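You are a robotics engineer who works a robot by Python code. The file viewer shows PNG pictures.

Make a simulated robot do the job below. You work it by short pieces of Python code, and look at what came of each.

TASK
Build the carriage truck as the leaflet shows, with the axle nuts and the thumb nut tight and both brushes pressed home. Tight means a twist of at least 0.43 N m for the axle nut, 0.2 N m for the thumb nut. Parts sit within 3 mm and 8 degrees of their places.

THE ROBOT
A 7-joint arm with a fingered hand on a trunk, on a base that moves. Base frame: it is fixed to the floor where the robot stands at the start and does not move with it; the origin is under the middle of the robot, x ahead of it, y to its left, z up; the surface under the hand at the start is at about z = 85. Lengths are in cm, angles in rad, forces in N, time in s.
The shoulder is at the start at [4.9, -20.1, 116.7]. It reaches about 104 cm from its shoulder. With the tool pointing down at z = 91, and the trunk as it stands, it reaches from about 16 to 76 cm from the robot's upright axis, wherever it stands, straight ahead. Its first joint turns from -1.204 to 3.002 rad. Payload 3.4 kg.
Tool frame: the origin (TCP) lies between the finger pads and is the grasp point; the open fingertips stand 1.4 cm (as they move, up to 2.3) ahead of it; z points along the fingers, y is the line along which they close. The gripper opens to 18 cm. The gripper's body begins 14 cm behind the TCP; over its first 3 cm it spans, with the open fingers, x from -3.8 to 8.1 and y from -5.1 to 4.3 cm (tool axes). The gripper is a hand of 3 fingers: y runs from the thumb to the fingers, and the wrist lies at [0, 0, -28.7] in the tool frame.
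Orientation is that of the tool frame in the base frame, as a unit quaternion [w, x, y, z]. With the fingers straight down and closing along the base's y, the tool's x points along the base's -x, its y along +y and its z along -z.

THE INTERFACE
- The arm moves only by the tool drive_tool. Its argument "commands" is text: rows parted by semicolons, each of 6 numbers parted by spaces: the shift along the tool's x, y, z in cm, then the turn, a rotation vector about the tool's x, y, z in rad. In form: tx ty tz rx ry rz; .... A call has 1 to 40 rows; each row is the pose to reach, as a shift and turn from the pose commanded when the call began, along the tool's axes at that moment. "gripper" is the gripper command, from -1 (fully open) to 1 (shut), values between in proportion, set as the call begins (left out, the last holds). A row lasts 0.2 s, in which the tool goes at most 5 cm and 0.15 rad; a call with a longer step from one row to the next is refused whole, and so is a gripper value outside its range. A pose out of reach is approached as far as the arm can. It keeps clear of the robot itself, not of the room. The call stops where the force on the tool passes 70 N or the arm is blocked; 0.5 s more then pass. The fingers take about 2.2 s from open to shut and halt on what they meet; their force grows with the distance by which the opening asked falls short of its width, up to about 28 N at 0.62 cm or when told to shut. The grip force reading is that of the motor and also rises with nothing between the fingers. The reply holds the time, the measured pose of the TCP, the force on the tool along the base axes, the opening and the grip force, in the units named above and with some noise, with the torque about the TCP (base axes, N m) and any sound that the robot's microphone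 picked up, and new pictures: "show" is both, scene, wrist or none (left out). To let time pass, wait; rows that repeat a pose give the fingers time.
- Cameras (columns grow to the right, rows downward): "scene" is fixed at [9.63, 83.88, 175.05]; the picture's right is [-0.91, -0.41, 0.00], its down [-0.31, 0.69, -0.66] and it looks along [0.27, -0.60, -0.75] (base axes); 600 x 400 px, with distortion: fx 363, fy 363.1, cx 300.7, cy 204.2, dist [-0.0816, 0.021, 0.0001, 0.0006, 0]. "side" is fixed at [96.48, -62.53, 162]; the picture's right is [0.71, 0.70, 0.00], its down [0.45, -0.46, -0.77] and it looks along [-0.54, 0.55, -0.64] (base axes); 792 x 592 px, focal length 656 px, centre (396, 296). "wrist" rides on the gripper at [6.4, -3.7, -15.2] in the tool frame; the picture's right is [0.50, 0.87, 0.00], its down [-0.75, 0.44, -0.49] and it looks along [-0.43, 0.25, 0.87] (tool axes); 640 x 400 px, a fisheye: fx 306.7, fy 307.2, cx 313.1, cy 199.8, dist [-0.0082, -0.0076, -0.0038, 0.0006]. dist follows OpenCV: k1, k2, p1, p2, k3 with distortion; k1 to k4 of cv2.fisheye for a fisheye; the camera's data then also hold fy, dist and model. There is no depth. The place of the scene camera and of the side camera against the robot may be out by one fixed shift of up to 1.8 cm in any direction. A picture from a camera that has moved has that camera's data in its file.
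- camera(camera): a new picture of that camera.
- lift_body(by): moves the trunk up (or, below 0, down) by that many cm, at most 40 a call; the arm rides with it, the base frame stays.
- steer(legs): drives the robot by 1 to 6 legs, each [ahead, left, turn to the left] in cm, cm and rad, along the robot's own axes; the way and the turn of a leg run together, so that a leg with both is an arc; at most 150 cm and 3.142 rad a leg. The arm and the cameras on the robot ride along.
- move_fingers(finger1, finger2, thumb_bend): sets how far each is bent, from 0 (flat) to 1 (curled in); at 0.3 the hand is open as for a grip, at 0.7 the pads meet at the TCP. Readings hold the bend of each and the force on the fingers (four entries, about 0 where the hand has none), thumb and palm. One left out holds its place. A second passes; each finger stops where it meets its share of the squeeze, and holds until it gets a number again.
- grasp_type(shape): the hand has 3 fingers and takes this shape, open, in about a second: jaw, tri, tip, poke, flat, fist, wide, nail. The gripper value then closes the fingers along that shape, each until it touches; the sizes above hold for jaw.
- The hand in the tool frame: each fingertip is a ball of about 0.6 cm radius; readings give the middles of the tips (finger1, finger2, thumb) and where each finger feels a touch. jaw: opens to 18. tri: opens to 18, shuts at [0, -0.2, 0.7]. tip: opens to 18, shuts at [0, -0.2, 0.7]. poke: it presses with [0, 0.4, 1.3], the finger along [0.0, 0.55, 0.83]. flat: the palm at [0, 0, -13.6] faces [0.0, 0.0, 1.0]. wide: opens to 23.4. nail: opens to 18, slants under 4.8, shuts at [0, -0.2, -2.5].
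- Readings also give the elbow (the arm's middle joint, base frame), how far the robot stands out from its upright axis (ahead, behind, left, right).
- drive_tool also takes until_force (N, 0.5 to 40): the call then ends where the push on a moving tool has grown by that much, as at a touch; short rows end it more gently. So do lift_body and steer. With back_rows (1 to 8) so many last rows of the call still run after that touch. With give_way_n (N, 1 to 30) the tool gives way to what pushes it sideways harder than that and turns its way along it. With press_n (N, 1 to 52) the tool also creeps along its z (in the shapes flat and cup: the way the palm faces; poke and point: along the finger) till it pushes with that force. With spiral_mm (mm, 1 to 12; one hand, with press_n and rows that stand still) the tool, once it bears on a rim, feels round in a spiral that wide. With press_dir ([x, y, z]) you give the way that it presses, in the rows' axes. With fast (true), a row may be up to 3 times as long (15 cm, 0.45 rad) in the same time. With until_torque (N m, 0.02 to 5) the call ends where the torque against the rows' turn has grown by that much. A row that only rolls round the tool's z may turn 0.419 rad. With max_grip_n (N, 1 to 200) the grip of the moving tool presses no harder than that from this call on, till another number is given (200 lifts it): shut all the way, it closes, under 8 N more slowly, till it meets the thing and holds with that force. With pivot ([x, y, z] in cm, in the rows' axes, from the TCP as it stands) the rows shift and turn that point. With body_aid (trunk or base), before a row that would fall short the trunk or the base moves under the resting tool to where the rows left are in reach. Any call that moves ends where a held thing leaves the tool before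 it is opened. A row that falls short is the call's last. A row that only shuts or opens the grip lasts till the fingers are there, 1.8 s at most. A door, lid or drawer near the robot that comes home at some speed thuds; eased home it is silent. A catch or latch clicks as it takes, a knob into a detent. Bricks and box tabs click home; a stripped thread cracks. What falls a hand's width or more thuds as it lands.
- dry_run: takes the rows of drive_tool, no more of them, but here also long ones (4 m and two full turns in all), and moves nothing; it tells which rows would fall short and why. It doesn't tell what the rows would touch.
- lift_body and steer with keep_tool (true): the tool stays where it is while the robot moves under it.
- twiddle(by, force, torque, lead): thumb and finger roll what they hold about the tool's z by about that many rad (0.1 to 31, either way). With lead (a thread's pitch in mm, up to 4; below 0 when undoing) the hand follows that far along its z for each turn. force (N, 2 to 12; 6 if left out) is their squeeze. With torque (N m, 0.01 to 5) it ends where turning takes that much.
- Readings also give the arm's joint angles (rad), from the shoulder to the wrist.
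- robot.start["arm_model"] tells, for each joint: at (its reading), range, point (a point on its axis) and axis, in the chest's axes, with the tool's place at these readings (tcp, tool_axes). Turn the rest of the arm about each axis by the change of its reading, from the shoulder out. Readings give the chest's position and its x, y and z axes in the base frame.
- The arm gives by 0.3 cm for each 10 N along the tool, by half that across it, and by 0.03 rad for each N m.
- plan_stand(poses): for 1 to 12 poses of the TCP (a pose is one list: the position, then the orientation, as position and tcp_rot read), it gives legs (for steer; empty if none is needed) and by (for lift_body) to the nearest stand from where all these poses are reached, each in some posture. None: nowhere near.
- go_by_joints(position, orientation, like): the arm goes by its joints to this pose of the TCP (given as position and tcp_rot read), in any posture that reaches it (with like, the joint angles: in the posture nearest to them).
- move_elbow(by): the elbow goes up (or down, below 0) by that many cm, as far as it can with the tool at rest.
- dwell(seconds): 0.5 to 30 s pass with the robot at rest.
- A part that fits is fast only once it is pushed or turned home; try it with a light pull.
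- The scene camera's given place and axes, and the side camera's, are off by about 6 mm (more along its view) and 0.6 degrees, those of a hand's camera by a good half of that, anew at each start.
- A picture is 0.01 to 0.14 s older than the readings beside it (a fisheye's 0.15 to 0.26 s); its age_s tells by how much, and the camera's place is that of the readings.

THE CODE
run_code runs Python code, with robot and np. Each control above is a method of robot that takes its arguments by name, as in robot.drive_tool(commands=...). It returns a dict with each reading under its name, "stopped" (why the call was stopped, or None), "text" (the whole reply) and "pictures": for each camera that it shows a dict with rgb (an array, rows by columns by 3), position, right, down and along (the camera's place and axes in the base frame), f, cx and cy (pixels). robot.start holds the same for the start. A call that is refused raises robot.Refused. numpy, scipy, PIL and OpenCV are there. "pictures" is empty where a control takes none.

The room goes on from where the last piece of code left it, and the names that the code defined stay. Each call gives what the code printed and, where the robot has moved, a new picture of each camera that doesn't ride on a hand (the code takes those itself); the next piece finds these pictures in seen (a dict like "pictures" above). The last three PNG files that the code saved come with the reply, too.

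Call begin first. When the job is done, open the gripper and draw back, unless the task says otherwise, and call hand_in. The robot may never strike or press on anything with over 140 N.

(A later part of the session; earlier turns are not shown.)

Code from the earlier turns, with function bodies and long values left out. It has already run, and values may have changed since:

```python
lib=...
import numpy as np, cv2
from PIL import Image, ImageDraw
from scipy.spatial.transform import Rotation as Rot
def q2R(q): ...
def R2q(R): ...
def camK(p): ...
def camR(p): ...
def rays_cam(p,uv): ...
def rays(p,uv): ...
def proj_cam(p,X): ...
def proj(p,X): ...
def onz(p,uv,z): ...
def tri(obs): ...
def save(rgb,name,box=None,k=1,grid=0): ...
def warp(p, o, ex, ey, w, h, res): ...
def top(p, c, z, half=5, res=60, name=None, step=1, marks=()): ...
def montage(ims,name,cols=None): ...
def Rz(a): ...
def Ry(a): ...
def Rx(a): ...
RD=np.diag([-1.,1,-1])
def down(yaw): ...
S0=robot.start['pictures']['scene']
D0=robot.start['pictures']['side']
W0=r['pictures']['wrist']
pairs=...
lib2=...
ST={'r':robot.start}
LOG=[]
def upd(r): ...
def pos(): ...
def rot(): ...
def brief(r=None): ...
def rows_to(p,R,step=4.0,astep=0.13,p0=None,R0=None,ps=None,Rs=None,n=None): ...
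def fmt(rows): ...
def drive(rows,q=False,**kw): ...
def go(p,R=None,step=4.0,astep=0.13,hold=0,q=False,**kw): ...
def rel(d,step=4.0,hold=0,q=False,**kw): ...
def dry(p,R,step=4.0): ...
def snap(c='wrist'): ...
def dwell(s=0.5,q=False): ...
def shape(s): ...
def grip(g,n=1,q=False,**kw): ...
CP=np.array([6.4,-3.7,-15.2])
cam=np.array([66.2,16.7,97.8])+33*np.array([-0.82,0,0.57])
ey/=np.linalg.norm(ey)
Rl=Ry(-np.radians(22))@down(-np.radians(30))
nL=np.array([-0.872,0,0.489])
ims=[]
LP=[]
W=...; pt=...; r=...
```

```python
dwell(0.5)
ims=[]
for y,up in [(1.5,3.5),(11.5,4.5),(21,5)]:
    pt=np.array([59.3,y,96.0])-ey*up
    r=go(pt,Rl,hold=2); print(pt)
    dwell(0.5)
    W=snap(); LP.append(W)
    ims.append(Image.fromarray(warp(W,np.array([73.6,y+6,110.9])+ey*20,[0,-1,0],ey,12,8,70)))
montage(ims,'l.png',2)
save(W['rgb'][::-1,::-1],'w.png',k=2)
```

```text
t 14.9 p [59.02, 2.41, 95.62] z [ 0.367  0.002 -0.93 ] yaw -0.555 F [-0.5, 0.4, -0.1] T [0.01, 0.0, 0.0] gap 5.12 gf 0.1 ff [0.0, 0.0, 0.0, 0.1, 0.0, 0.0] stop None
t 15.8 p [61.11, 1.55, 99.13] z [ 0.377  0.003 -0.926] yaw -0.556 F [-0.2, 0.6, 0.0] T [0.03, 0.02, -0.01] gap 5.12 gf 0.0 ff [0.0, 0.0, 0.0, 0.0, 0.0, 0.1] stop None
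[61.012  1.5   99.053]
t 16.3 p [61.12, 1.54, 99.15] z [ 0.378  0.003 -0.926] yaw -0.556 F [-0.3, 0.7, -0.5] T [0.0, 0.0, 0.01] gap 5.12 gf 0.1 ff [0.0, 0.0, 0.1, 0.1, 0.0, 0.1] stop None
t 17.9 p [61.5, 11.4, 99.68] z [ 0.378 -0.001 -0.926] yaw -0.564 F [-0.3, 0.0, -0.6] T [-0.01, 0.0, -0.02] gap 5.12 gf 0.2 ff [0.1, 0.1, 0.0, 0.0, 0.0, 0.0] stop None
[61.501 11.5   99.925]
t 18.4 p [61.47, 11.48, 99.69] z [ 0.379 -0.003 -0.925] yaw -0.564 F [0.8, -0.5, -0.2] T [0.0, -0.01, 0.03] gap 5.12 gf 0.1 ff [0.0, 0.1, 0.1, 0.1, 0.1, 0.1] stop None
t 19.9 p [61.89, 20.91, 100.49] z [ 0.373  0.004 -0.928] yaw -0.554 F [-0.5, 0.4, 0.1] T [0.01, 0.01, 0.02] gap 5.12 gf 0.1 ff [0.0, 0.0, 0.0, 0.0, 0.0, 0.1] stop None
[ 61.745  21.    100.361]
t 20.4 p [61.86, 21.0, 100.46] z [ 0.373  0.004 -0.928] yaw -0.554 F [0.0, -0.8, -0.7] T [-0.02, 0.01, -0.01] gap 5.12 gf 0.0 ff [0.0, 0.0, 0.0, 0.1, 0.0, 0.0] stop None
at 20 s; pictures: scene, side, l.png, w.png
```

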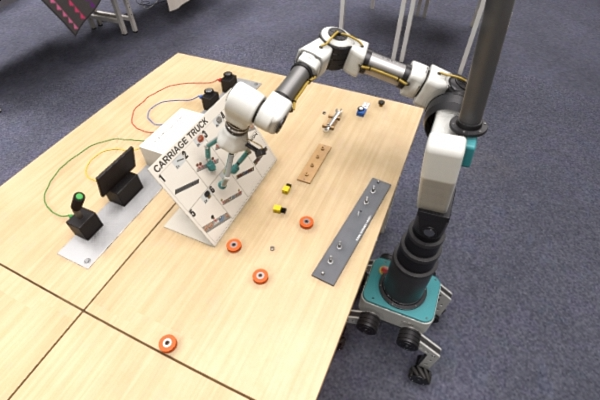

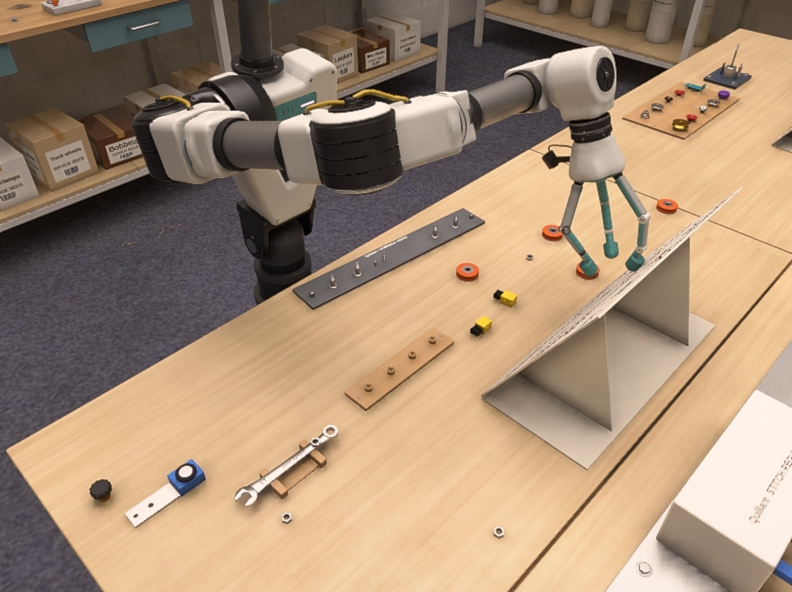

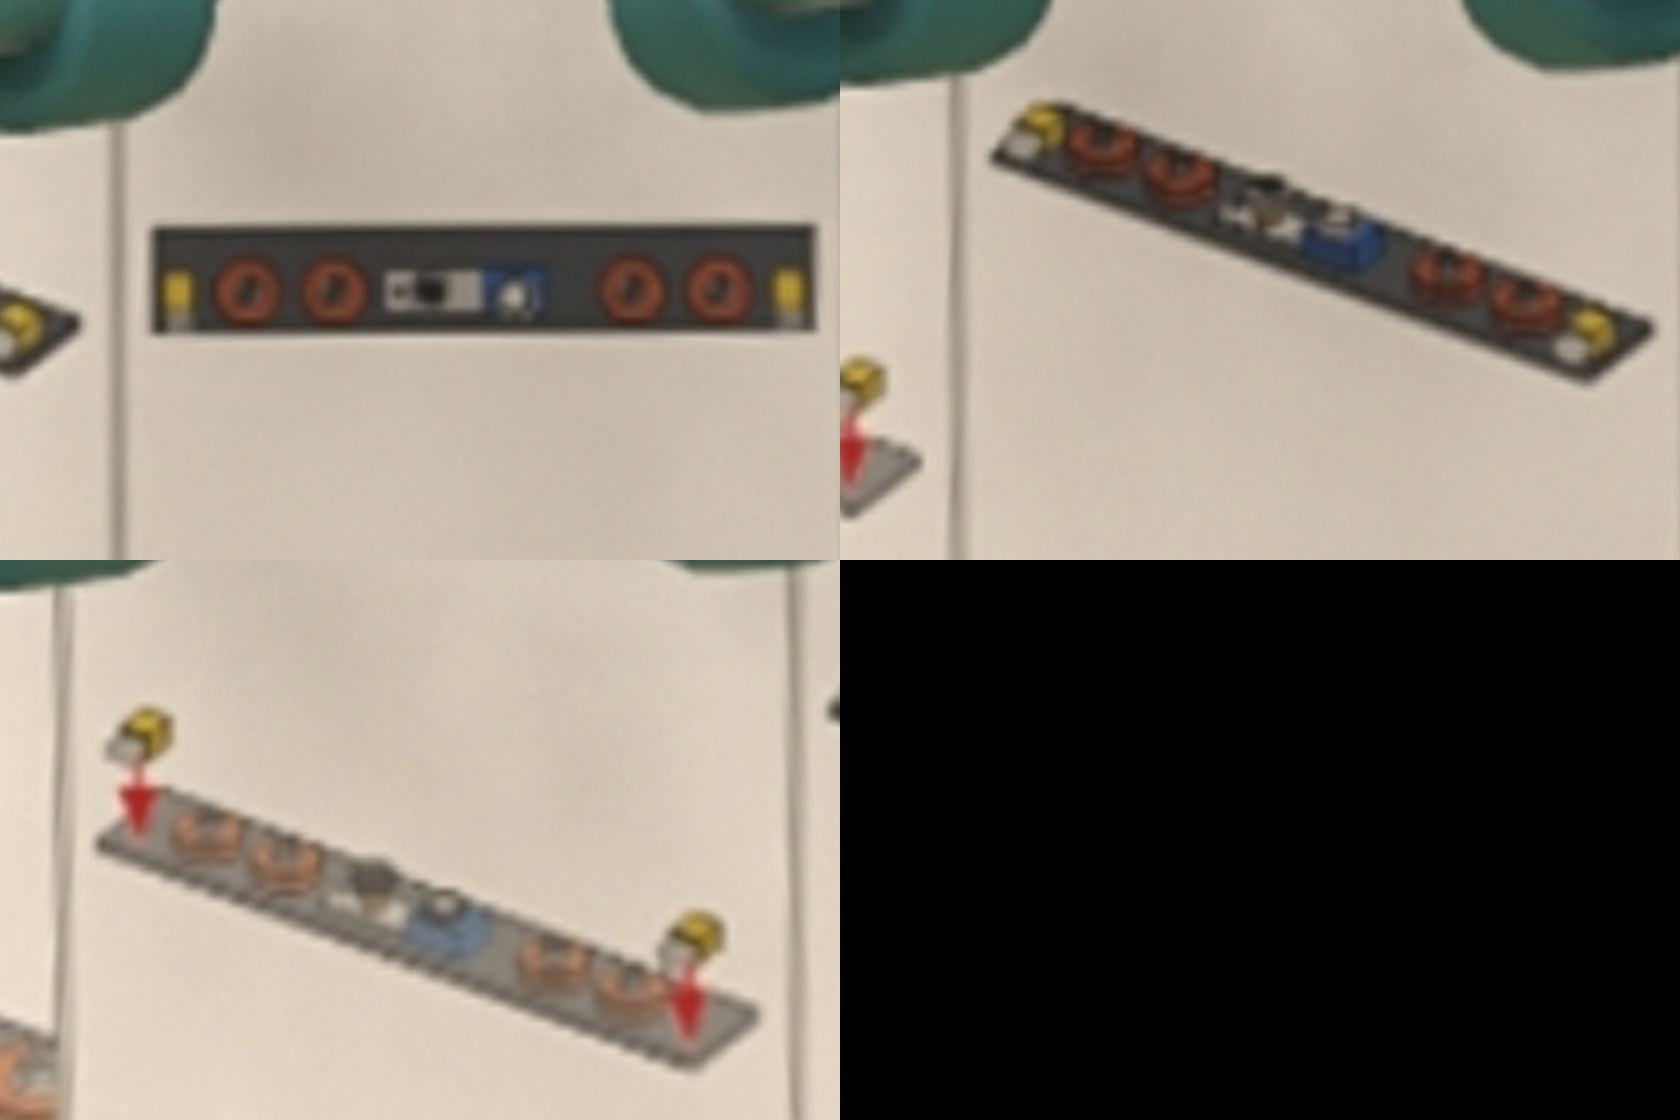

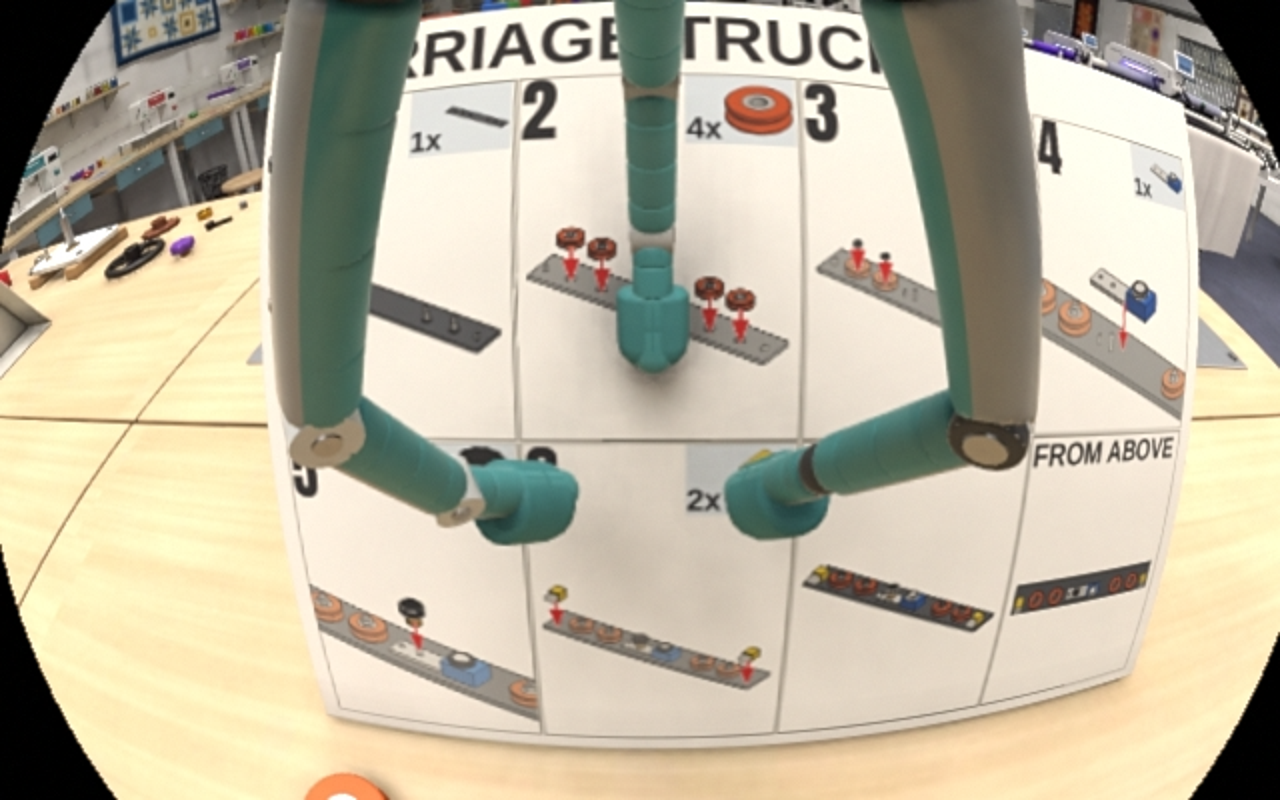

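```python
go([54,18,104],Rl)
r=go([46.5,12,97],down(-0.52),gripper=-0.3,hold=2); print(r['text'])
dwell(0.5)
W=snap(); save(W['rgb'],'w.png',k=2)
top(W,[47,12],86,half=(5,9),res=80,name='t.png')
```

```text
t 21.8 p [54.17, 17.79, 104.11] z [ 0.375 -0.005 -0.927] yaw -0.558 F [0.5, 0.7, 0.3] T [-0.01, -0.01, -0.01] gap 5.12 gf 0.0 ff [0.0, 0.0, 0.1, 0.0, 0.0, 0.1] stop None
t 23.2 p [46.47, 11.98, 97.05] z [ 0.002  0.001 -1.   ] yaw -0.52 F [0.6, 0.8, 1.3] T [0.03, 0.02, 0.01] gap 11.51 gf 0.0 ff [0.1, 0.0, 0.0, 0.1, 0.0, 0.0] stop None
time: 23.2
position: [46.47, 11.98, 97.05]
tcp_rot: [0.001, 0.257, 0.966, 0.001]
wrist_force: [0.6, 0.8, 1.3]
mean force: [-0.29, -0.24, -0.49]
wrist_torque: [0.03, 0.02, 0.01]
finger_gap: 11.51
finger_force: 0.0
shape: jaw
bend: [0.44, 0.44, 0.44]
finger forces: [0.1, 0.0, 0.0, 0.1, 0.0, 0.0]
fingertips: [[5.61, 3.19, 0.65], [-5.72, 3.15, 0.71], [-0.09, -6.47, 0.7]]
joint angles: [1.854, 0.199, -1.504, 1.937, 1.773, -1.602, 0.696]
elbow: [42.54, -24.63, 124.31]
joints allow a turn about the tool's z of: [2.967, -3.665]
trunk travel left (down, up): [-27.6, 26.7]
robot x, y, heading: [0.06, -0.28, -0.005]
stands out: [55.2, 25.7, 24.0, 31.0]
chest position: [3.3, -0.25, 116.9]
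chest axes: [[0.9951, 0.0002, -0.0985], [0.0, 1.0, 0.0019], [0.0985, -0.0019, 0.9951]]
t 23.7 p [46.49, 11.94, 97.05] z [ 0.002  0.001 -1.   ] yaw -0.52 F [-0.2, 0.5, 0.0] T [0.03, 0.0, -0.05] gap 11.51 gf 0.0 ff [0.0, 0.0, 0.0, 0.0, 0.1, 0.0] stop None
at 24 s; pictures: scene, side, w.png, t.png
```

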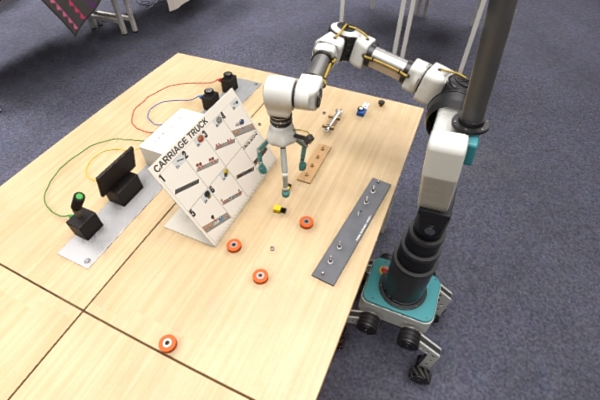

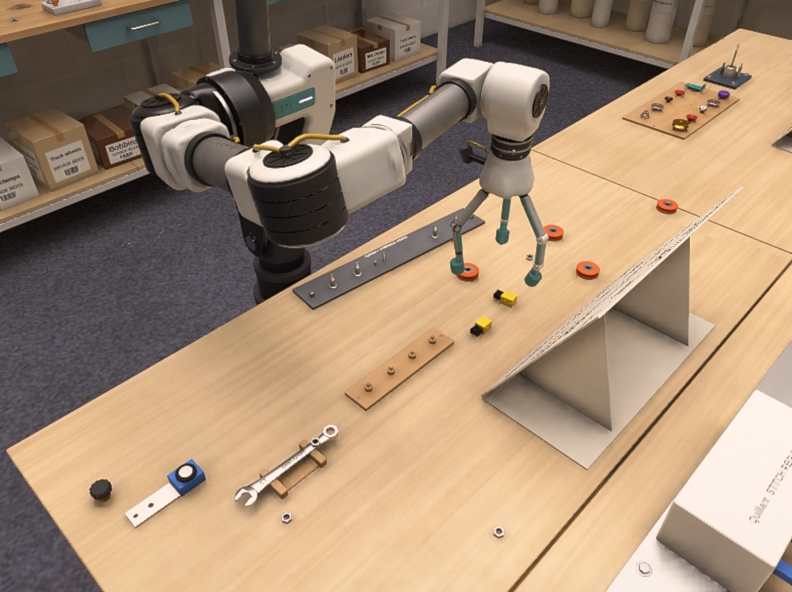

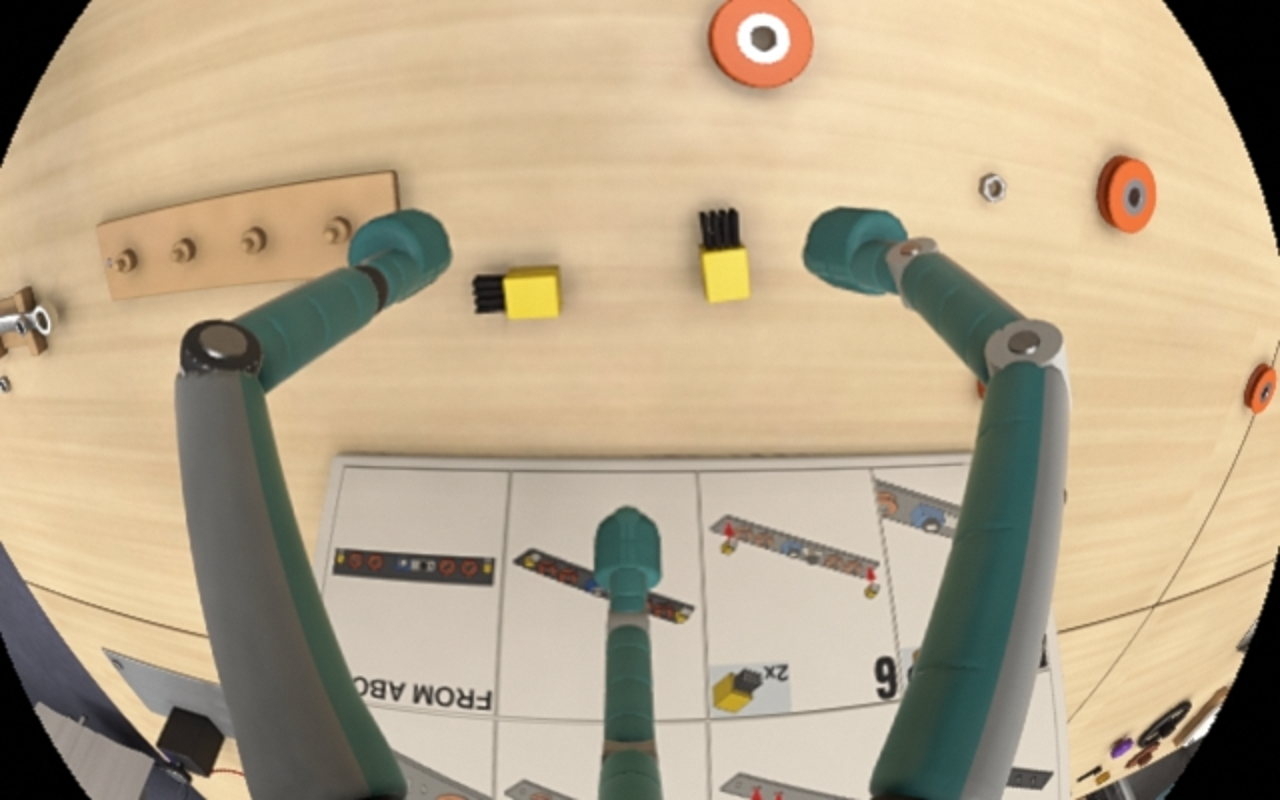

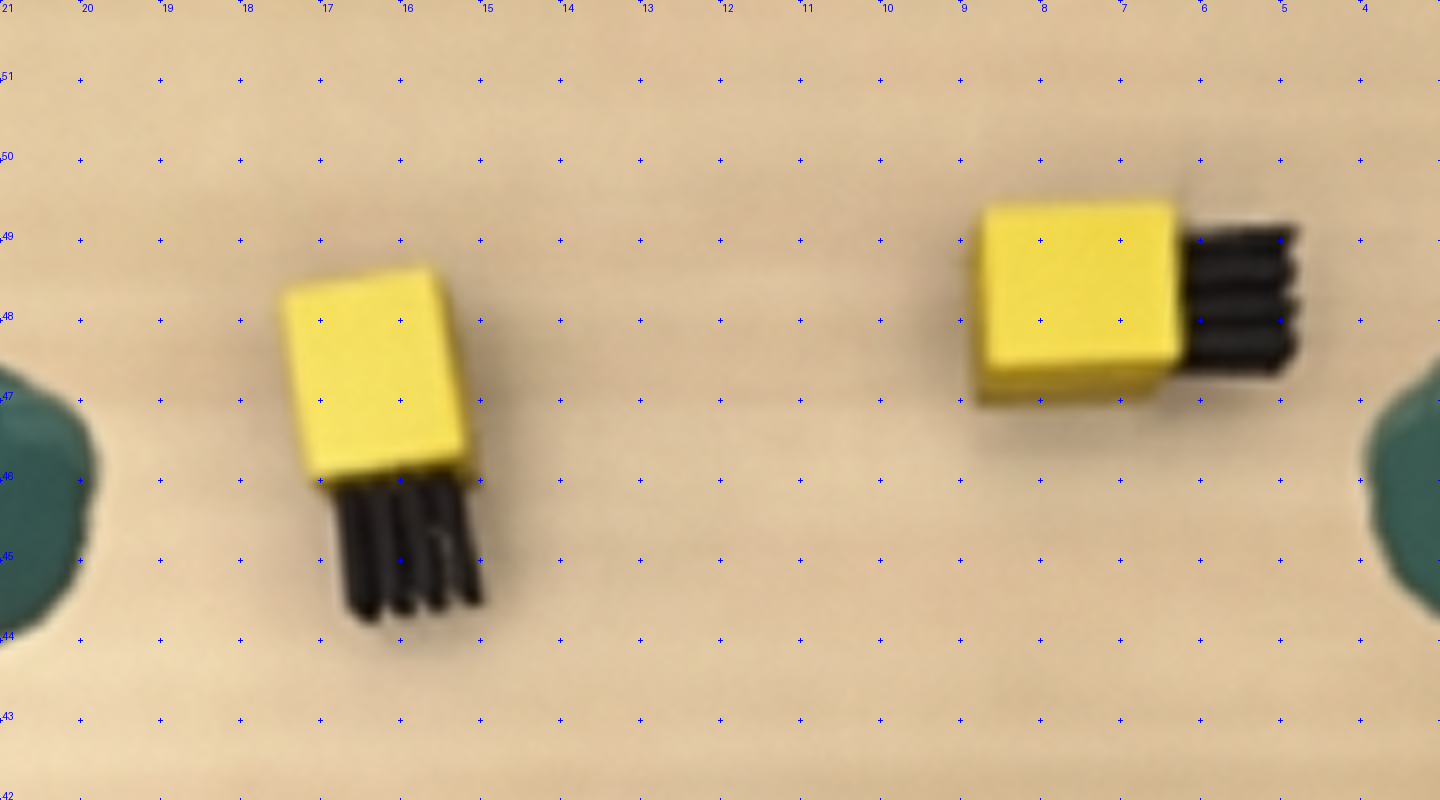

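```python
CAL=[W]
for (x,y,z,yaw) in [(41,17,92,-0.52),(41,17,92,0.5),(41,17,92,1.5),(41,20,100,1.5),(41,20,100,0.3),(41,20,100,-1.0),(41,20,100,-2.0),(41,17,92,-2.0),(41,17,92,-1.2)]:
    r=go([x,y,z],down(yaw),hold=2,q=True)
    if r['stopped']: print(r['text']); break
    r=dwell(0.5); print(r['joint angles'])
    CAL.append(snap())
montage([Image.fromarray(c['rgb']) for c in CAL[1:]],'m.png',3)
```

```text
t 25.4 p [40.84, 17.14, 92.0] z [ 0.002  0.001 -1.   ] yaw -0.52 F [0.2, 0.4, 1.0] T [0.01, 0.01, 0.0] gap 11.51 gf 0.0 ff [0.0, 0.1, 0.0, 0.0, 0.1, 0.1] stop None
[1.799, 0.066, -1.573, 1.986, 1.691, -1.524, 0.864]
t 28.2 p [41.12, 17.02, 92.05] z [-0.009 -0.004 -1.   ] yaw 0.501 F [0.0, 0.1, -0.3] T [0.0, -0.02, -0.01] gap 11.51 gf 0.2 ff [0.0, 0.0, 0.0, 0.0, 0.0, 0.0] stop None
[1.759, 0.066, -1.538, 1.969, 1.679, -1.573, -0.168]
t 30.8 p [40.9, 16.95, 92.05] z [ 0.006 -0.003 -1.   ] yaw 1.501 F [0.8, 0.0, 0.2] T [0.0, 0.01, -0.01] gap 11.51 gf 0.0 ff [0.1, 0.0, 0.1, 0.0, 0.0, 0.0] stop None
[1.73, 0.068, -1.518, 1.986, 1.648, -1.602, -1.152]
t 32.8 p [40.86, 20.09, 100.02] z [ 0.     0.008 -1.   ] yaw 1.501 F [0.3, 0.3, -0.4] T [0.01, 0.03, 0.03] gap 11.51 gf 0.1 ff [0.1, 0.0, 0.0, 0.0, 0.0, 0.1] stop None
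[1.845, -0.01, -1.395, 1.861, 1.789, -1.679, -1.173]
t 35.9 p [41.12, 19.89, 100.11] z [ 0.004  0.003 -1.   ] yaw 0.299 F [-0.3, -0.8, 0.2] T [-0.02, -0.01, 0.02] gap 11.51 gf 0.1 ff [0.1, 0.1, 0.0, 0.1, 0.1, 0.0] stop None
[1.958, -0.003, -1.466, 1.848, 1.868, -1.59, 0.0]
t 39.1 p [40.98, 20.17, 99.85] z [-0.006 -0.006 -1.   ] yaw -0.997 F [-0.2, 0.9, 0.1] T [0.0, -0.01, 0.0] gap 11.51 gf 0.1 ff [0.0, 0.1, 0.0, 0.0, 0.0, 0.1] stop None
[2.07, -0.014, -1.571, 1.831, 1.962, -1.471, 1.25]
t 41.8 p [40.94, 19.74, 99.97] z [-0.002  0.006 -1.   ] yaw -2.006 F [-0.3, 0.5, -0.4] T [-0.01, 0.02, -0.02] gap 11.51 gf 0.1 ff [0.0, 0.1, 0.0, 0.1, 0.0, 0.0] stop None
[2.215, -0.017, -1.677, 1.84, 2.075, -1.333, 2.203]
t 43.5 p [40.92, 17.2, 92.18] z [-0.001 -0.003 -1.   ] yaw -1.996 F [0.2, 0.1, 0.3] T [-0.02, 0.0, -0.01] gap 11.51 gf 0.1 ff [0.0, 0.0, 0.1, 0.0, 0.1, 0.1] stop None
[2.149, 0.009, -1.81, 1.965, 1.944, -1.203, 2.255]
t 46.0 p [41.05, 16.95, 91.89] z [-0.001 -0.004 -1.   ] yaw -1.203 F [0.5, 0.5, 0.3] T [-0.02, 0.0, 0.0] gap 11.51 gf 0.0 ff [0.0, 0.0, 0.0, 0.0, 0.1, 0.0] stop None
[2.066, 0.038, -1.758, 1.974, 1.876, -1.274, 1.482]
at 46 s; pictures: scene, side, m.png
```

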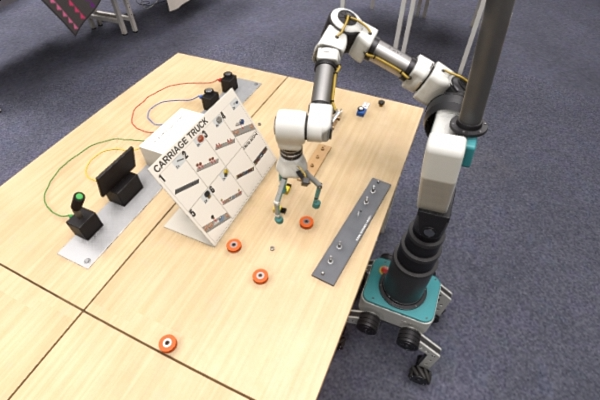

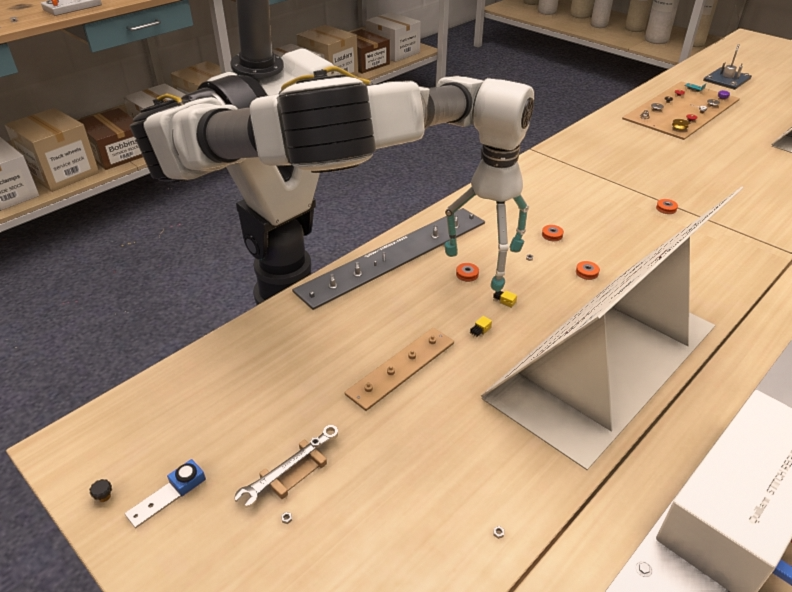

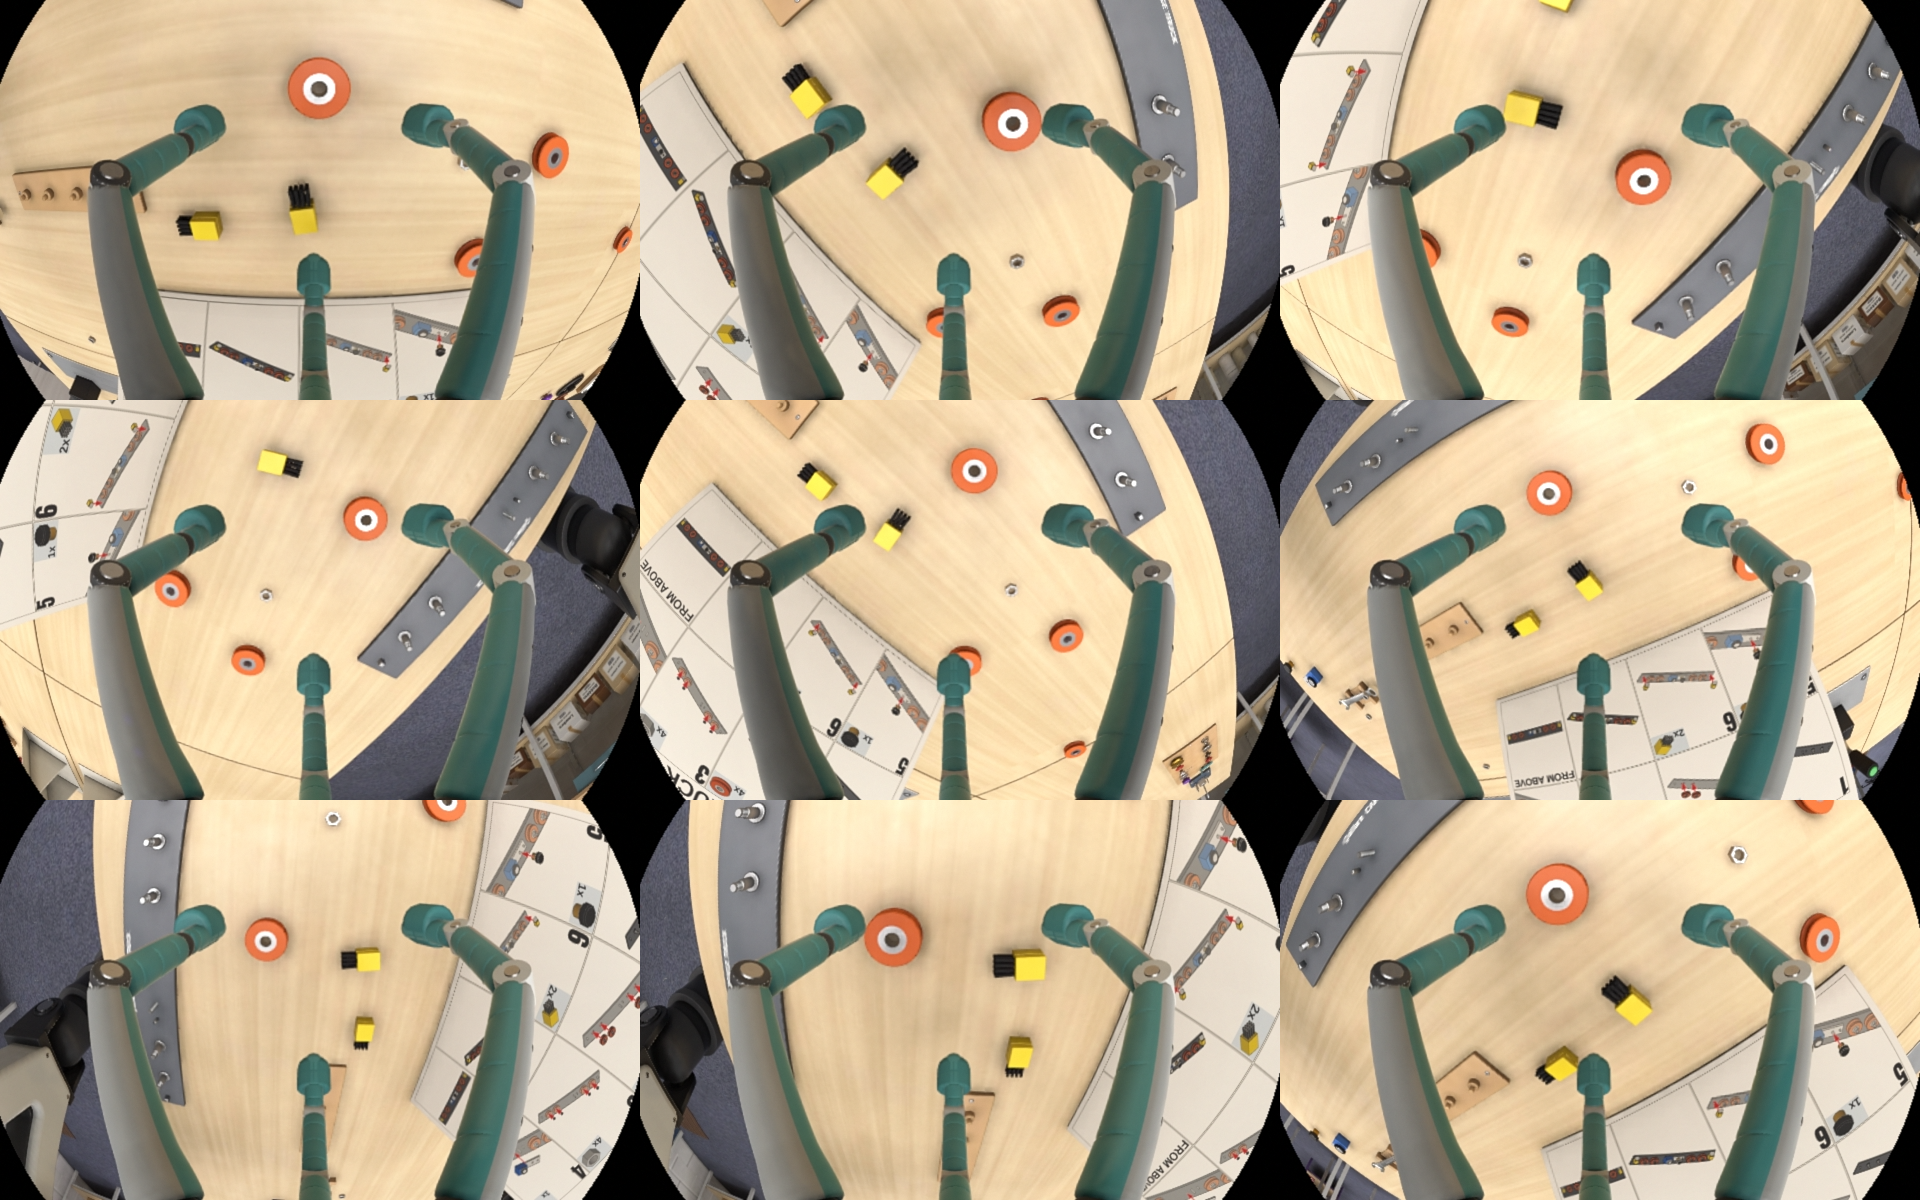

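```python
from scipy import ndimage as ndi
from scipy.optimize import least_squares
def plane(p,c,z,half,res):
    return warp(p,[c[0]+half,c[1]+half,z],[0,-1,0],[-1,0,0],2*half,2*half,res)
def hub(p,c,z=86.0,half=3.2,res=40,dbg=None):
    a=plane(p,c,z,half,res).astype(float)
    R_,G,B=a[...,0],a[...,1],a[...,2]
    s=(R_-B)/(R_+20)
    m=((R_-G)/(R_+20)>0.3)
    f=ndi.binary_fill_holes(m); h=f&~m
    l,n=ndi.label(h)
    if n==0: return None
    sz=ndi.sum(h,l,range(1,n+1)); k=np.argmax(sz)+1
    if sz[k-1]<1.5*res*res: return None
    cy,cx=ndi.center_of_mass(l==k)
    return np.array([c[0]+half-cy/res,c[1]+half-cx/res,z]), 2*np.sqrt(sz[k-1]/np.pi)/res
def yel(p,c,z=86.2,half=2.6,res=40):
    a=plane(p,c,z,half,res).astype(float)
    R_,G,B=a[...,0],a[...,1],a[...,2]
    y=((G-B)/(G+20)>0.4)&(G>100)&(R_>G*0.9)&(R_<G*1.3)
    if y.sum()<500: return None
    t=np.percentile(G[y],80)
    m=y&(G>t*0.86); m=ndi.binary_opening(m,iterations=3)
    l,n=ndi.label(m)
    if n==0: return None
    sz=ndi.sum(m,l,range(1,n+1)); k=np.argmax(sz)+1
    cy,cx=ndi.center_of_mass(l==k)
    return np.array([c[0]+half-cy/res,c[1]+half-cx/res,z]), sz[k-1]/res/res
OBS=[]
F0={'A':(36.9,17.9),'C':(41,40.6),'B':(53.1,34.6),'b1':(48.4,7.6),'b2':(47.3,16.3)}
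for i,p in enumerate([W0]+CAL):
    for k,c in F0.items():
        uv=proj(p,[c[0],c[1],86])[0]
        if not(25<uv[0]<615 and 20<uv[1]<380): continue
        o=hub(p,c,85.7) if k in 'ABC' else yel(p,c)
        if o is None: continue
        print(i,k,o[0],round(o[1],2))
        if k[0]=='b' and not 3.9<o[1]<5.3: continue
        OBS.append((i,k,proj(p,o[0])[0]))
```

```text
0 A [36.794 17.715 85.7  ] 2.47
0 C [40.995 40.484 85.7  ] 2.33
0 B [53.142 34.499 85.7  ] 2.41
0 b1 [48.566  7.734 86.2  ] 4.21
0 b2 [47.463 16.544 86.2  ] 4.15
1 A [36.631 17.49  85.7  ] 2.36
1 C [40.787 40.191 85.7  ] 2.16
1 b1 [48.417  7.54  86.2  ] 4.44
1 b2 [47.301 16.345 86.2  ] 4.33
2 A [36.533 17.441 85.7  ] 2.31
2 C [40.754 40.203 85.7  ] 2.16
2 b1 [48.332  7.43  86.2  ] 4.49
2 b2 [47.231 16.251 86.2  ] 4.5
3 A [36.468 17.951 85.7  ] 2.34
3 C [40.691 40.827 85.7  ] 2.12
3 b1 [48.261  7.952 86.2  ] 4.47
3 b2 [47.182 16.779 86.2  ] 4.44
4 A [36.066 17.917 85.7  ] 2.35
4 C [40.292 40.858 85.7  ] 2.13
4 b2 [46.781 16.728 86.2  ] 4.38
5 A [35.985 17.973 85.7  ] 2.39
5 C [40.247 40.946 85.7  ] 2.22
5 B [52.427 34.875 85.7  ] 2.31
5 b2 [46.727 16.799 86.2  ] 4.35
6 A [36.633 17.777 85.7  ] 2.32
6 C [40.866 40.71  85.7  ] 2.24
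6 b1 [48.48  7.75 86.2 ] 4.44
6 b2 [47.388 16.608 86.2  ] 4.42
7 A [36.617 17.265 85.7  ] 2.34
7 C [40.858 40.076 85.7  ] 2.36
7 b1 [48.431  7.295 86.2  ] 4.5
7 b2 [47.357 16.117 86.2  ] 4.48
8 A [36.231 17.049 85.7  ] 2.33
8 b1 [48.025  7.158 86.2  ] 4.35
8 b2 [46.948 15.929 86.2  ] 4.43
9 A [36.26  17.148 85.7  ] 2.27
9 b1 [48.059  7.26  86.2  ] 4.41
9 b2 [46.98  16.036 86.2  ] 4.46
10 A [36.517 17.247 85.7  ] 2.3
10 B [52.78  34.014 85.7  ] 2.27
10 b1 [48.317  7.296 86.2  ] 4.45
10 b2 [47.208 16.124 86.2  ] 4.48
at 46 s; pictures: none, as the robot has not moved
```

```python
IM=[W0]+CAL
# nominal mount from the pictures
W0['tp']=np.array(robot.start['position']); W0['tR']=q2R(robot.start['tcp_rot'])
ms=[(p['tR'].T@(np.array(p['position'])-p['tp']), Rot.from_matrix(p['tR'].T@camR(p)).as_rotvec()) for p in IM]
print(np.array([np.r_[a,b] for a,b in ms]))
MP=np.mean([a for a,b in ms],0); MR=Rot.from_rotvec(np.mean([b for a,b in ms],0)).as_matrix()
def corr(p,x):
    q=dict(p); R=camR(p)
    q['position']=np.array(p['position'])+R@x[:3]
    R2=R@Rot.from_rotvec(x[3:6]).as_matrix()
    q['right'],q['down'],q['along']=R2.T
    return q
names=list(F0)
def res(x):
    out=[]
    P=x[6:].reshape(-1,3)
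    for i,k,uv in OBS:
        if i==0: continue
        out+=list(proj(corr(IM[i],x),P[names.index(k)])[0]-uv)
    out+=list(x[:3]/0.4*0.3)+list(x[3:6]/0.006*0.3)
    return np.array(out)
x0=np.r_[np.zeros(6),np.array([[*F0[k],86] for k in names]).ravel()]
s=least_squares(res,x0,loss='soft_l1',f_scale=0.5)
print(s.x[:6],s.x[6:].reshape(-1,3),np.std(s.fun))
print([(i,k,*np.round(e,2)) for (i,k,uv),e in zip([o for o in OBS if o[0]],s.fun[:-6].reshape(-1,2))])
cov=np.linalg.inv(s.jac.T@s.jac)*np.var(s.fun); print(np.sqrt(np.diag(cov)))
print('tool-frame shift',MR@s.x[:3])
```

```text
[[  6.461  -3.679 -15.294  -0.467  -0.271   1.023]
 [  6.525  -3.885 -15.149  -0.468  -0.27    1.021]
 [  6.578  -3.892 -15.239  -0.467  -0.27    1.024]
 [  6.441  -3.641 -15.207  -0.467  -0.27    1.023]
 [  6.384  -3.715 -15.102  -0.466  -0.269   1.023]
 [  6.543  -3.667 -15.247  -0.467  -0.269   1.024]
 [  6.33   -3.784 -15.182  -0.465  -0.268   1.023]
 [  6.351  -3.808 -15.263  -0.465  -0.269   1.023]
 [  6.498  -3.749 -15.123  -0.467  -0.272   1.024]
 [  6.489  -3.823 -15.16   -0.469  -0.269   1.025]
 [  6.347  -3.746 -15.107  -0.466  -0.267   1.02 ]]
[ 0.001 -0.287  0.12   0.009  0.001  0.004] [[36.234 17.551 85.49 ]
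 [40.534 40.419 85.309]
 [52.556 34.232 85.486]
 [48.026  7.536 85.767]
 [46.918 16.37  85.902]] 0.4976706828182565
[(1, 'A', np.float64(-0.18), np.float64(-0.01)), (1, 'C', np.float64(-0.34), np.float64(0.35)), (1, 'b1', np.float64(-0.25), np.float64(0.04)), (1, 'b2', np.float64(-0.15), np.float64(0.18)), (2, 'A', np.float64(0.94), np.float64(1.18)), (2, 'C', np.float64(0.16), np.float64(0.26)), (2, 'b1', np.float64(1.38), np.float64(0.74)), (2, 'b2', np.float64(1.35), np.float64(1.09)), (3, 'A', np.float64(-0.38), np.float64(-1.1)), (3, 'C', np.float64(-0.02), np.float64(-0.13)), (3, 'b1', np.float64(-0.06), np.float64(-1.09)), (3, 'b2', np.float64(-0.35), np.float64(-0.83)), (4, 'A', np.float64(0.12), np.float64(0.15)), (4, 'C', np.float64(-0.17), np.float64(0.4)), (4, 'b2', np.float64(-0.05), np.float64(0.12)), (5, 'A', np.float64(-0.72), np.float64(-0.42)), (5, 'C', np.float64(-0.37), np.float64(-0.19)), (5, 'B', np.float64(0.1), np.float64(-0.15)), (5, 'b2', np.float64(-0.55), np.float64(-0.18)), (6, 'A', np.float64(0.76), np.float64(0.06)), (6, 'C', np.float64(0.42), np.float64(-0.25)), (6, 'b1', np.float64(1.57), np.float64(-0.12)), (6, 'b2', np.float64(1.21), np.float64(-0.2)), (7, 'A', np.float64(0.07), np.float64(0.03)), (7, 'C', np.float64(-0.37), np.float64(-0.55)), (7, 'b1', np.float64(0.2), np.float64(0.0)), (7, 'b2', np.float64(0.0), np.float64(-0.22)), (8, 'A', np.float64(-0.18), np.float64(0.05)), (8, 'b1', np.float64(0.19), np.float64(0.16)), (8, 'b2', np.float64(-0.19), np.float64(-0.09)), (9, 'A', np.float64(-0.55), np.float64(0.31)), (9, 'b1', np.float64(-0.19), np.float64(0.27)), (9, 'b2', np.float64(-0.67), np.float64(0.2)), (10, 'A', np.float64(0.09), np.float64(-0.23)), (10, 'B', np.float64(0.16), np.float64(-0.01)), (10, 'b1', np.float64(0.2),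 np.float64(-0.09)), (10, 'b2', np.float64(0.08), np.float64(0.08))]
[0.058 0.331 0.572 0.002 0.002 0.003 0.026 0.025 0.668 0.079 0.126 0.673 0.118 0.126 0.679 0.055 0.057 0.667 0.03  0.025 0.667]
tool-frame shift [ 0.165 -0.094  0.246]
at 46 s; pictures: none, as the robot has not moved
```

```python
import time
def withmount(p,x):
    q=dict(p)
    q['position']=p['tp']+p['tR']@(MP+x[:3])
    R2=p['tR']@MR@Rot.from_rotvec(x[3:6]).as_matrix()
    q['right'],q['down'],q['along']=R2.T
    return q
def res(x):
    out=[]
    P=x[6:].reshape(-1,3)
    for i,k,uv in OBS:
        if i==0: continue
        out+=list(proj(withmount(IM[i],x),P[names.index(k)])[0]-uv)
    out+=list(x[:3]/0.4*0.3)+list(x[3:6]/0.006*0.3)
    return np.array(out)
s=least_squares(res,x0,loss='soft_l1',f_scale=0.5)
print(MP,s.x[:6],s.x[6:].reshape(-1,3),np.std(s.fun))
print([(i,k,*map(float,np.round(e,2))) for (i,k,uv),e in zip([o for o in OBS if o[0]],s.fun[:-6].reshape(-1,2))])
cov=np.linalg.inv(s.jac.T@s.jac)*np.var(s.fun); print(np.sqrt(np.diag(cov)))
t=time.time()
rs=[dwell(0.5,q=True) for i in range(8)]
print(time.time()-t)
for k in ['position','tcp_rot','joint angles','chest position']:
    a=np.array([r[k] for r in rs]); print(k,a.mean(0),a.std(0)*1000)
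print(rs[-1]['text']); print(rs[-1]['position'])
r=robot.camera(camera='wrist'); print(r.keys())
```

```text
[  6.45   -3.763 -15.189] [ 0.201 -0.199 -0.083  0.006  0.005 -0.004] [[36.252 17.5   85.773]
 [40.361 40.48  85.649]
 [52.537 34.483 85.725]
 [48.192  7.548 86.055]
 [47.01  16.408 86.135]] 0.40892116956791846
[(1, 'A', -0.78, -0.13), (1, 'C', -0.29, 0.13), (1, 'b1', -0.77, 0.28), (1, 'b2', -0.75, 0.22), (2, 'A', 0.02, -0.44), (2, 'C', 0.54, -0.15), (2, 'b1', -0.06, -0.13), (2, 'b2', 0.26, 0.04), (3, 'A', 0.4, 0.38), (3, 'C', 0.12, 0.71), (3, 'b1', 0.28, 0.08), (3, 'b2', 0.2, 0.24), (4, 'A', -0.4, 0.08), (4, 'C', -0.25, -0.15), (4, 'b2', -0.23, 0.03), (5, 'A', 0.83, -0.62), (5, 'C', 0.21, -0.19), (5, 'B', 0.23, -0.36), (5, 'b2', 0.69, -1.05), (6, 'A', -0.07, 0.29), (6, 'C', -0.36, -0.05), (6, 'b1', 0.55, 0.16), (6, 'b2', 0.27, -0.02), (7, 'A', -1.0, 0.29), (7, 'C', -0.12, -0.27), (7, 'b1', -0.77, 0.41), (7, 'b2', -0.87, 0.18), (8, 'A', -0.27, -0.35), (8, 'b1', -0.06, -0.04), (8, 'b2', -0.22, -0.42), (9, 'A', -0.04, -0.33), (9, 'b1', -0.0, 0.21), (9, 'b2', -0.1, -0.11), (10, 'A', 0.46, 0.88), (10, 'B', 0.39, -0.03), (10, 'b1', 0.98, -0.22), (10, 'b2', 0.37, 0.14)]
[0.06  0.058 0.518 0.002 0.002 0.003 0.023 0.022 0.531 0.073 0.093 0.532 0.115 0.108 0.541 0.046 0.055 0.531 0.028 0.026 0.529]
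4.550549268722534
position [41.04 16.95 91.89] [0. 0. 0.]
tcp_rot [ 0.001  0.566  0.825 -0.002] [0. 0. 0. 0.]
joint angles [ 2.066  0.038 -1.758  1.974  1.876 -1.274  1.482] [0. 0. 0. 0. 0. 0. 0.]
chest position [  3.521  -0.19  116.18 ] [3.307 0.    0.   ]
time: 50.1
position: [41.04, 16.95, 91.89]
tcp_rot: [0.001, 0.566, 0.825, -0.002]
wrist_force: [-0.2, -0.1, 0.0]
mean force: [0.03, -0.26, -0.08]
wrist_torque: [-0.01, 0.0, -0.01]
finger_gap: 11.51
finger_force: 0.0
shape: jaw
bend: [0.44, 0.44, 0.44]
finger forces: [0.0, 0.0, 0.0, 0.1, 0.1, 0.1]
fingertips: [[5.61, 3.19, 0.65], [-5.72, 3.15, 0.71], [-0.09, -6.47, 0.7]]
joint angles: [2.066, 0.038, -1.758, 1.974, 1.876, -1.274, 1.482]
elbow: [40.74, -18.64, 130.24]
trunk travel left (down, up): [-26.9, 27.4]
robot x, y, heading: [0.06, -0.29, -0.005]
stands out: [49.1, 25.7, 25.8, 26.7]
chest position: [3.52, -0.19, 116.18]
chest axes: [[0.9944, 0.0001, -0.1058], [0.0, 1.0, 0.0014], [0.1058, -0.0013, 0.9944]]
[41.04, 16.95, 91.89]
dict_keys(['stopped', 'text', 'taken', 'pictures'])
at 50 s; pictures: scene, side
```

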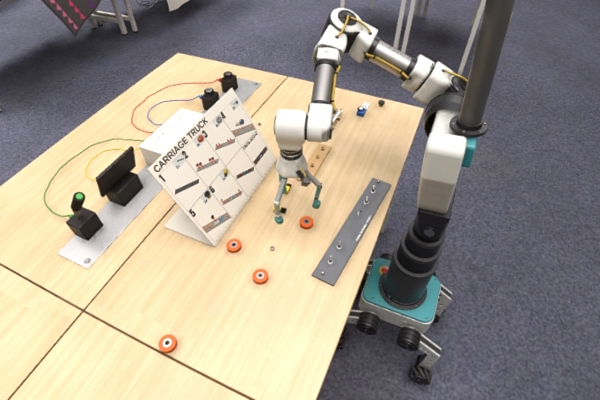

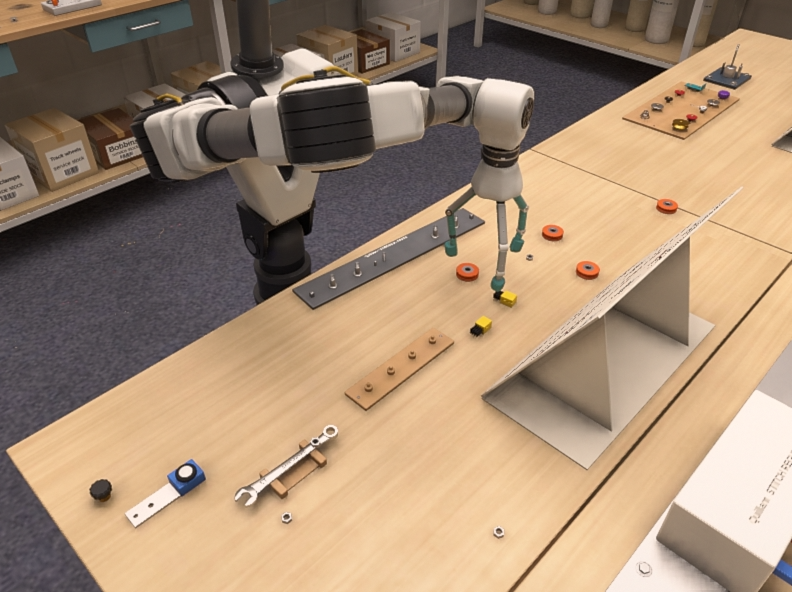

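```python
for i in range(3):
    p=snap(); print(p['position'],p['right'],p['along'],p['age_s'])
print(CAL[-1]['position'])
def m2(p,x,a):
    q=dict(p); tR=camR(p)@MR.T
    q['position']=(1-a)*(p['tp']+tR@MP)+a*np.array(p['position'])+tR@x[:3]
    R2=tR@MR@Rot.from_rotvec(x[3:6]).as_matrix()
    q['right'],q['down'],q['along']=R2.T
    return q
for a in [0,0.3,0.5,0.7,1]:
    def res(x):
        out=[]
        P=x[6:].reshape(-1,3)
        for i,k,uv in OBS:
            if i==0: continue
            out+=list(proj(m2(IM[i],x,a),P[names.index(k)])[0]-uv)
        out+=list(x[:3]/0.4*0.3)+list(x[3:6]/0.006*0.3)
        return np.array(out)
    s=least_squares(res,x0)
    print(a,s.x[:9],np.std(s.fun))
AM=robot.start['arm_model']
def fk(q,r=None):
    r=r or ST['r']
    p=np.array(AM['tcp'],float); R=np.array(AM['tool_axes'],float).T
    for j in range(6,-1,-1):
        ax=np.array(AM['axis'][j]); ax=ax/np.linalg.norm(ax); c=np.array(AM['point'][j])
        Q=Rot.from_rotvec(ax*(q[j]-AM['at'][j])).as_matrix()
        p=c+Q@(p-c); R=Q@R
    C=np.array(r['chest axes']).T
    return np.array(r['chest position'])+C@p, C@R
for p in CAL:
    a,R=fk(p['r']['joint angles'],p['r'])
    tR=camR(p)@MR.T
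    print(a-p['tp'], np.array(p['position'])-tR@MP-p['tp'], Rot.from_matrix(R@tR.T).as_rotvec()*1000)
```

```text
[ 35.28  21.59 106.98] [ 0.626  0.78  -0.003] [ 0.383 -0.31  -0.87 ] 0.172
[ 35.28  21.59 106.98] [ 0.626  0.78  -0.003] [ 0.383 -0.31  -0.87 ] 0.172
[ 35.28  21.59 106.98] [ 0.626  0.78  -0.003] [ 0.383 -0.31  -0.87 ] 0.172
[ 35.28  21.59 106.98]
0 [ 0.207 -0.207 -0.025  0.005  0.006 -0.006 36.248 17.497 85.695] 0.4019328948747492
0.3 [ 0.199 -0.177  0.171  0.006  0.004 -0.003 36.243 17.513 85.525] 0.32202797178396647
0.5 [ 0.194 -0.158  0.303  0.007  0.003 -0.001 36.24  17.524 85.408] 0.3222874187772078
0.7 [ 0.191 -0.14   0.436  0.007  0.002  0.001 36.236 17.535 85.287] 0.36762559756735663
1 [ 0.187 -0.113  0.637  0.008  0.001  0.004 36.229 17.551 85.102] 0.4905072001790728
[-0.351  0.032  0.168] [-0.103 -0.06  -0.029] [-0.138 -3.12  -0.649]
[-0.405  0.125  0.278] [-0.166 -0.061  0.055] [ 0.013 -2.584  3.236]
[-0.352  0.129  0.304] [-0.038  0.121  0.026] [-0.657 -3.547  0.736]
[-0.283  0.114  0.205] [-0.04   0.06  -0.091] [ 0.841 -1.345  0.071]
[-0.239 -0.007  0.147] [-0.107 -0.088  0.058] [-2.658 -2.672  0.631]
[-0.298  0.092  0.046] [ 0.099 -0.008 -0.021] [ 0.056 -2.096 -1.084]
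[-0.358 -0.02   0.187] [-0.003 -0.104  0.066] [-1.341 -3.503  0.457]
[-0.256  0.121  0.078] [ 0.     0.017 -0.056] [-2.095 -2.903  0.087]
[-0.17   0.076  0.196] [-0.019  0.045 -0.02 ] [-2.295 -4.421 -1.33 ]
[-0.146  0.1    0.111] [ 0.052 -0.04  -0.097] [ 0.799 -5.081 -0.728]
at 50 s; pictures: none, as the robot has not moved
```

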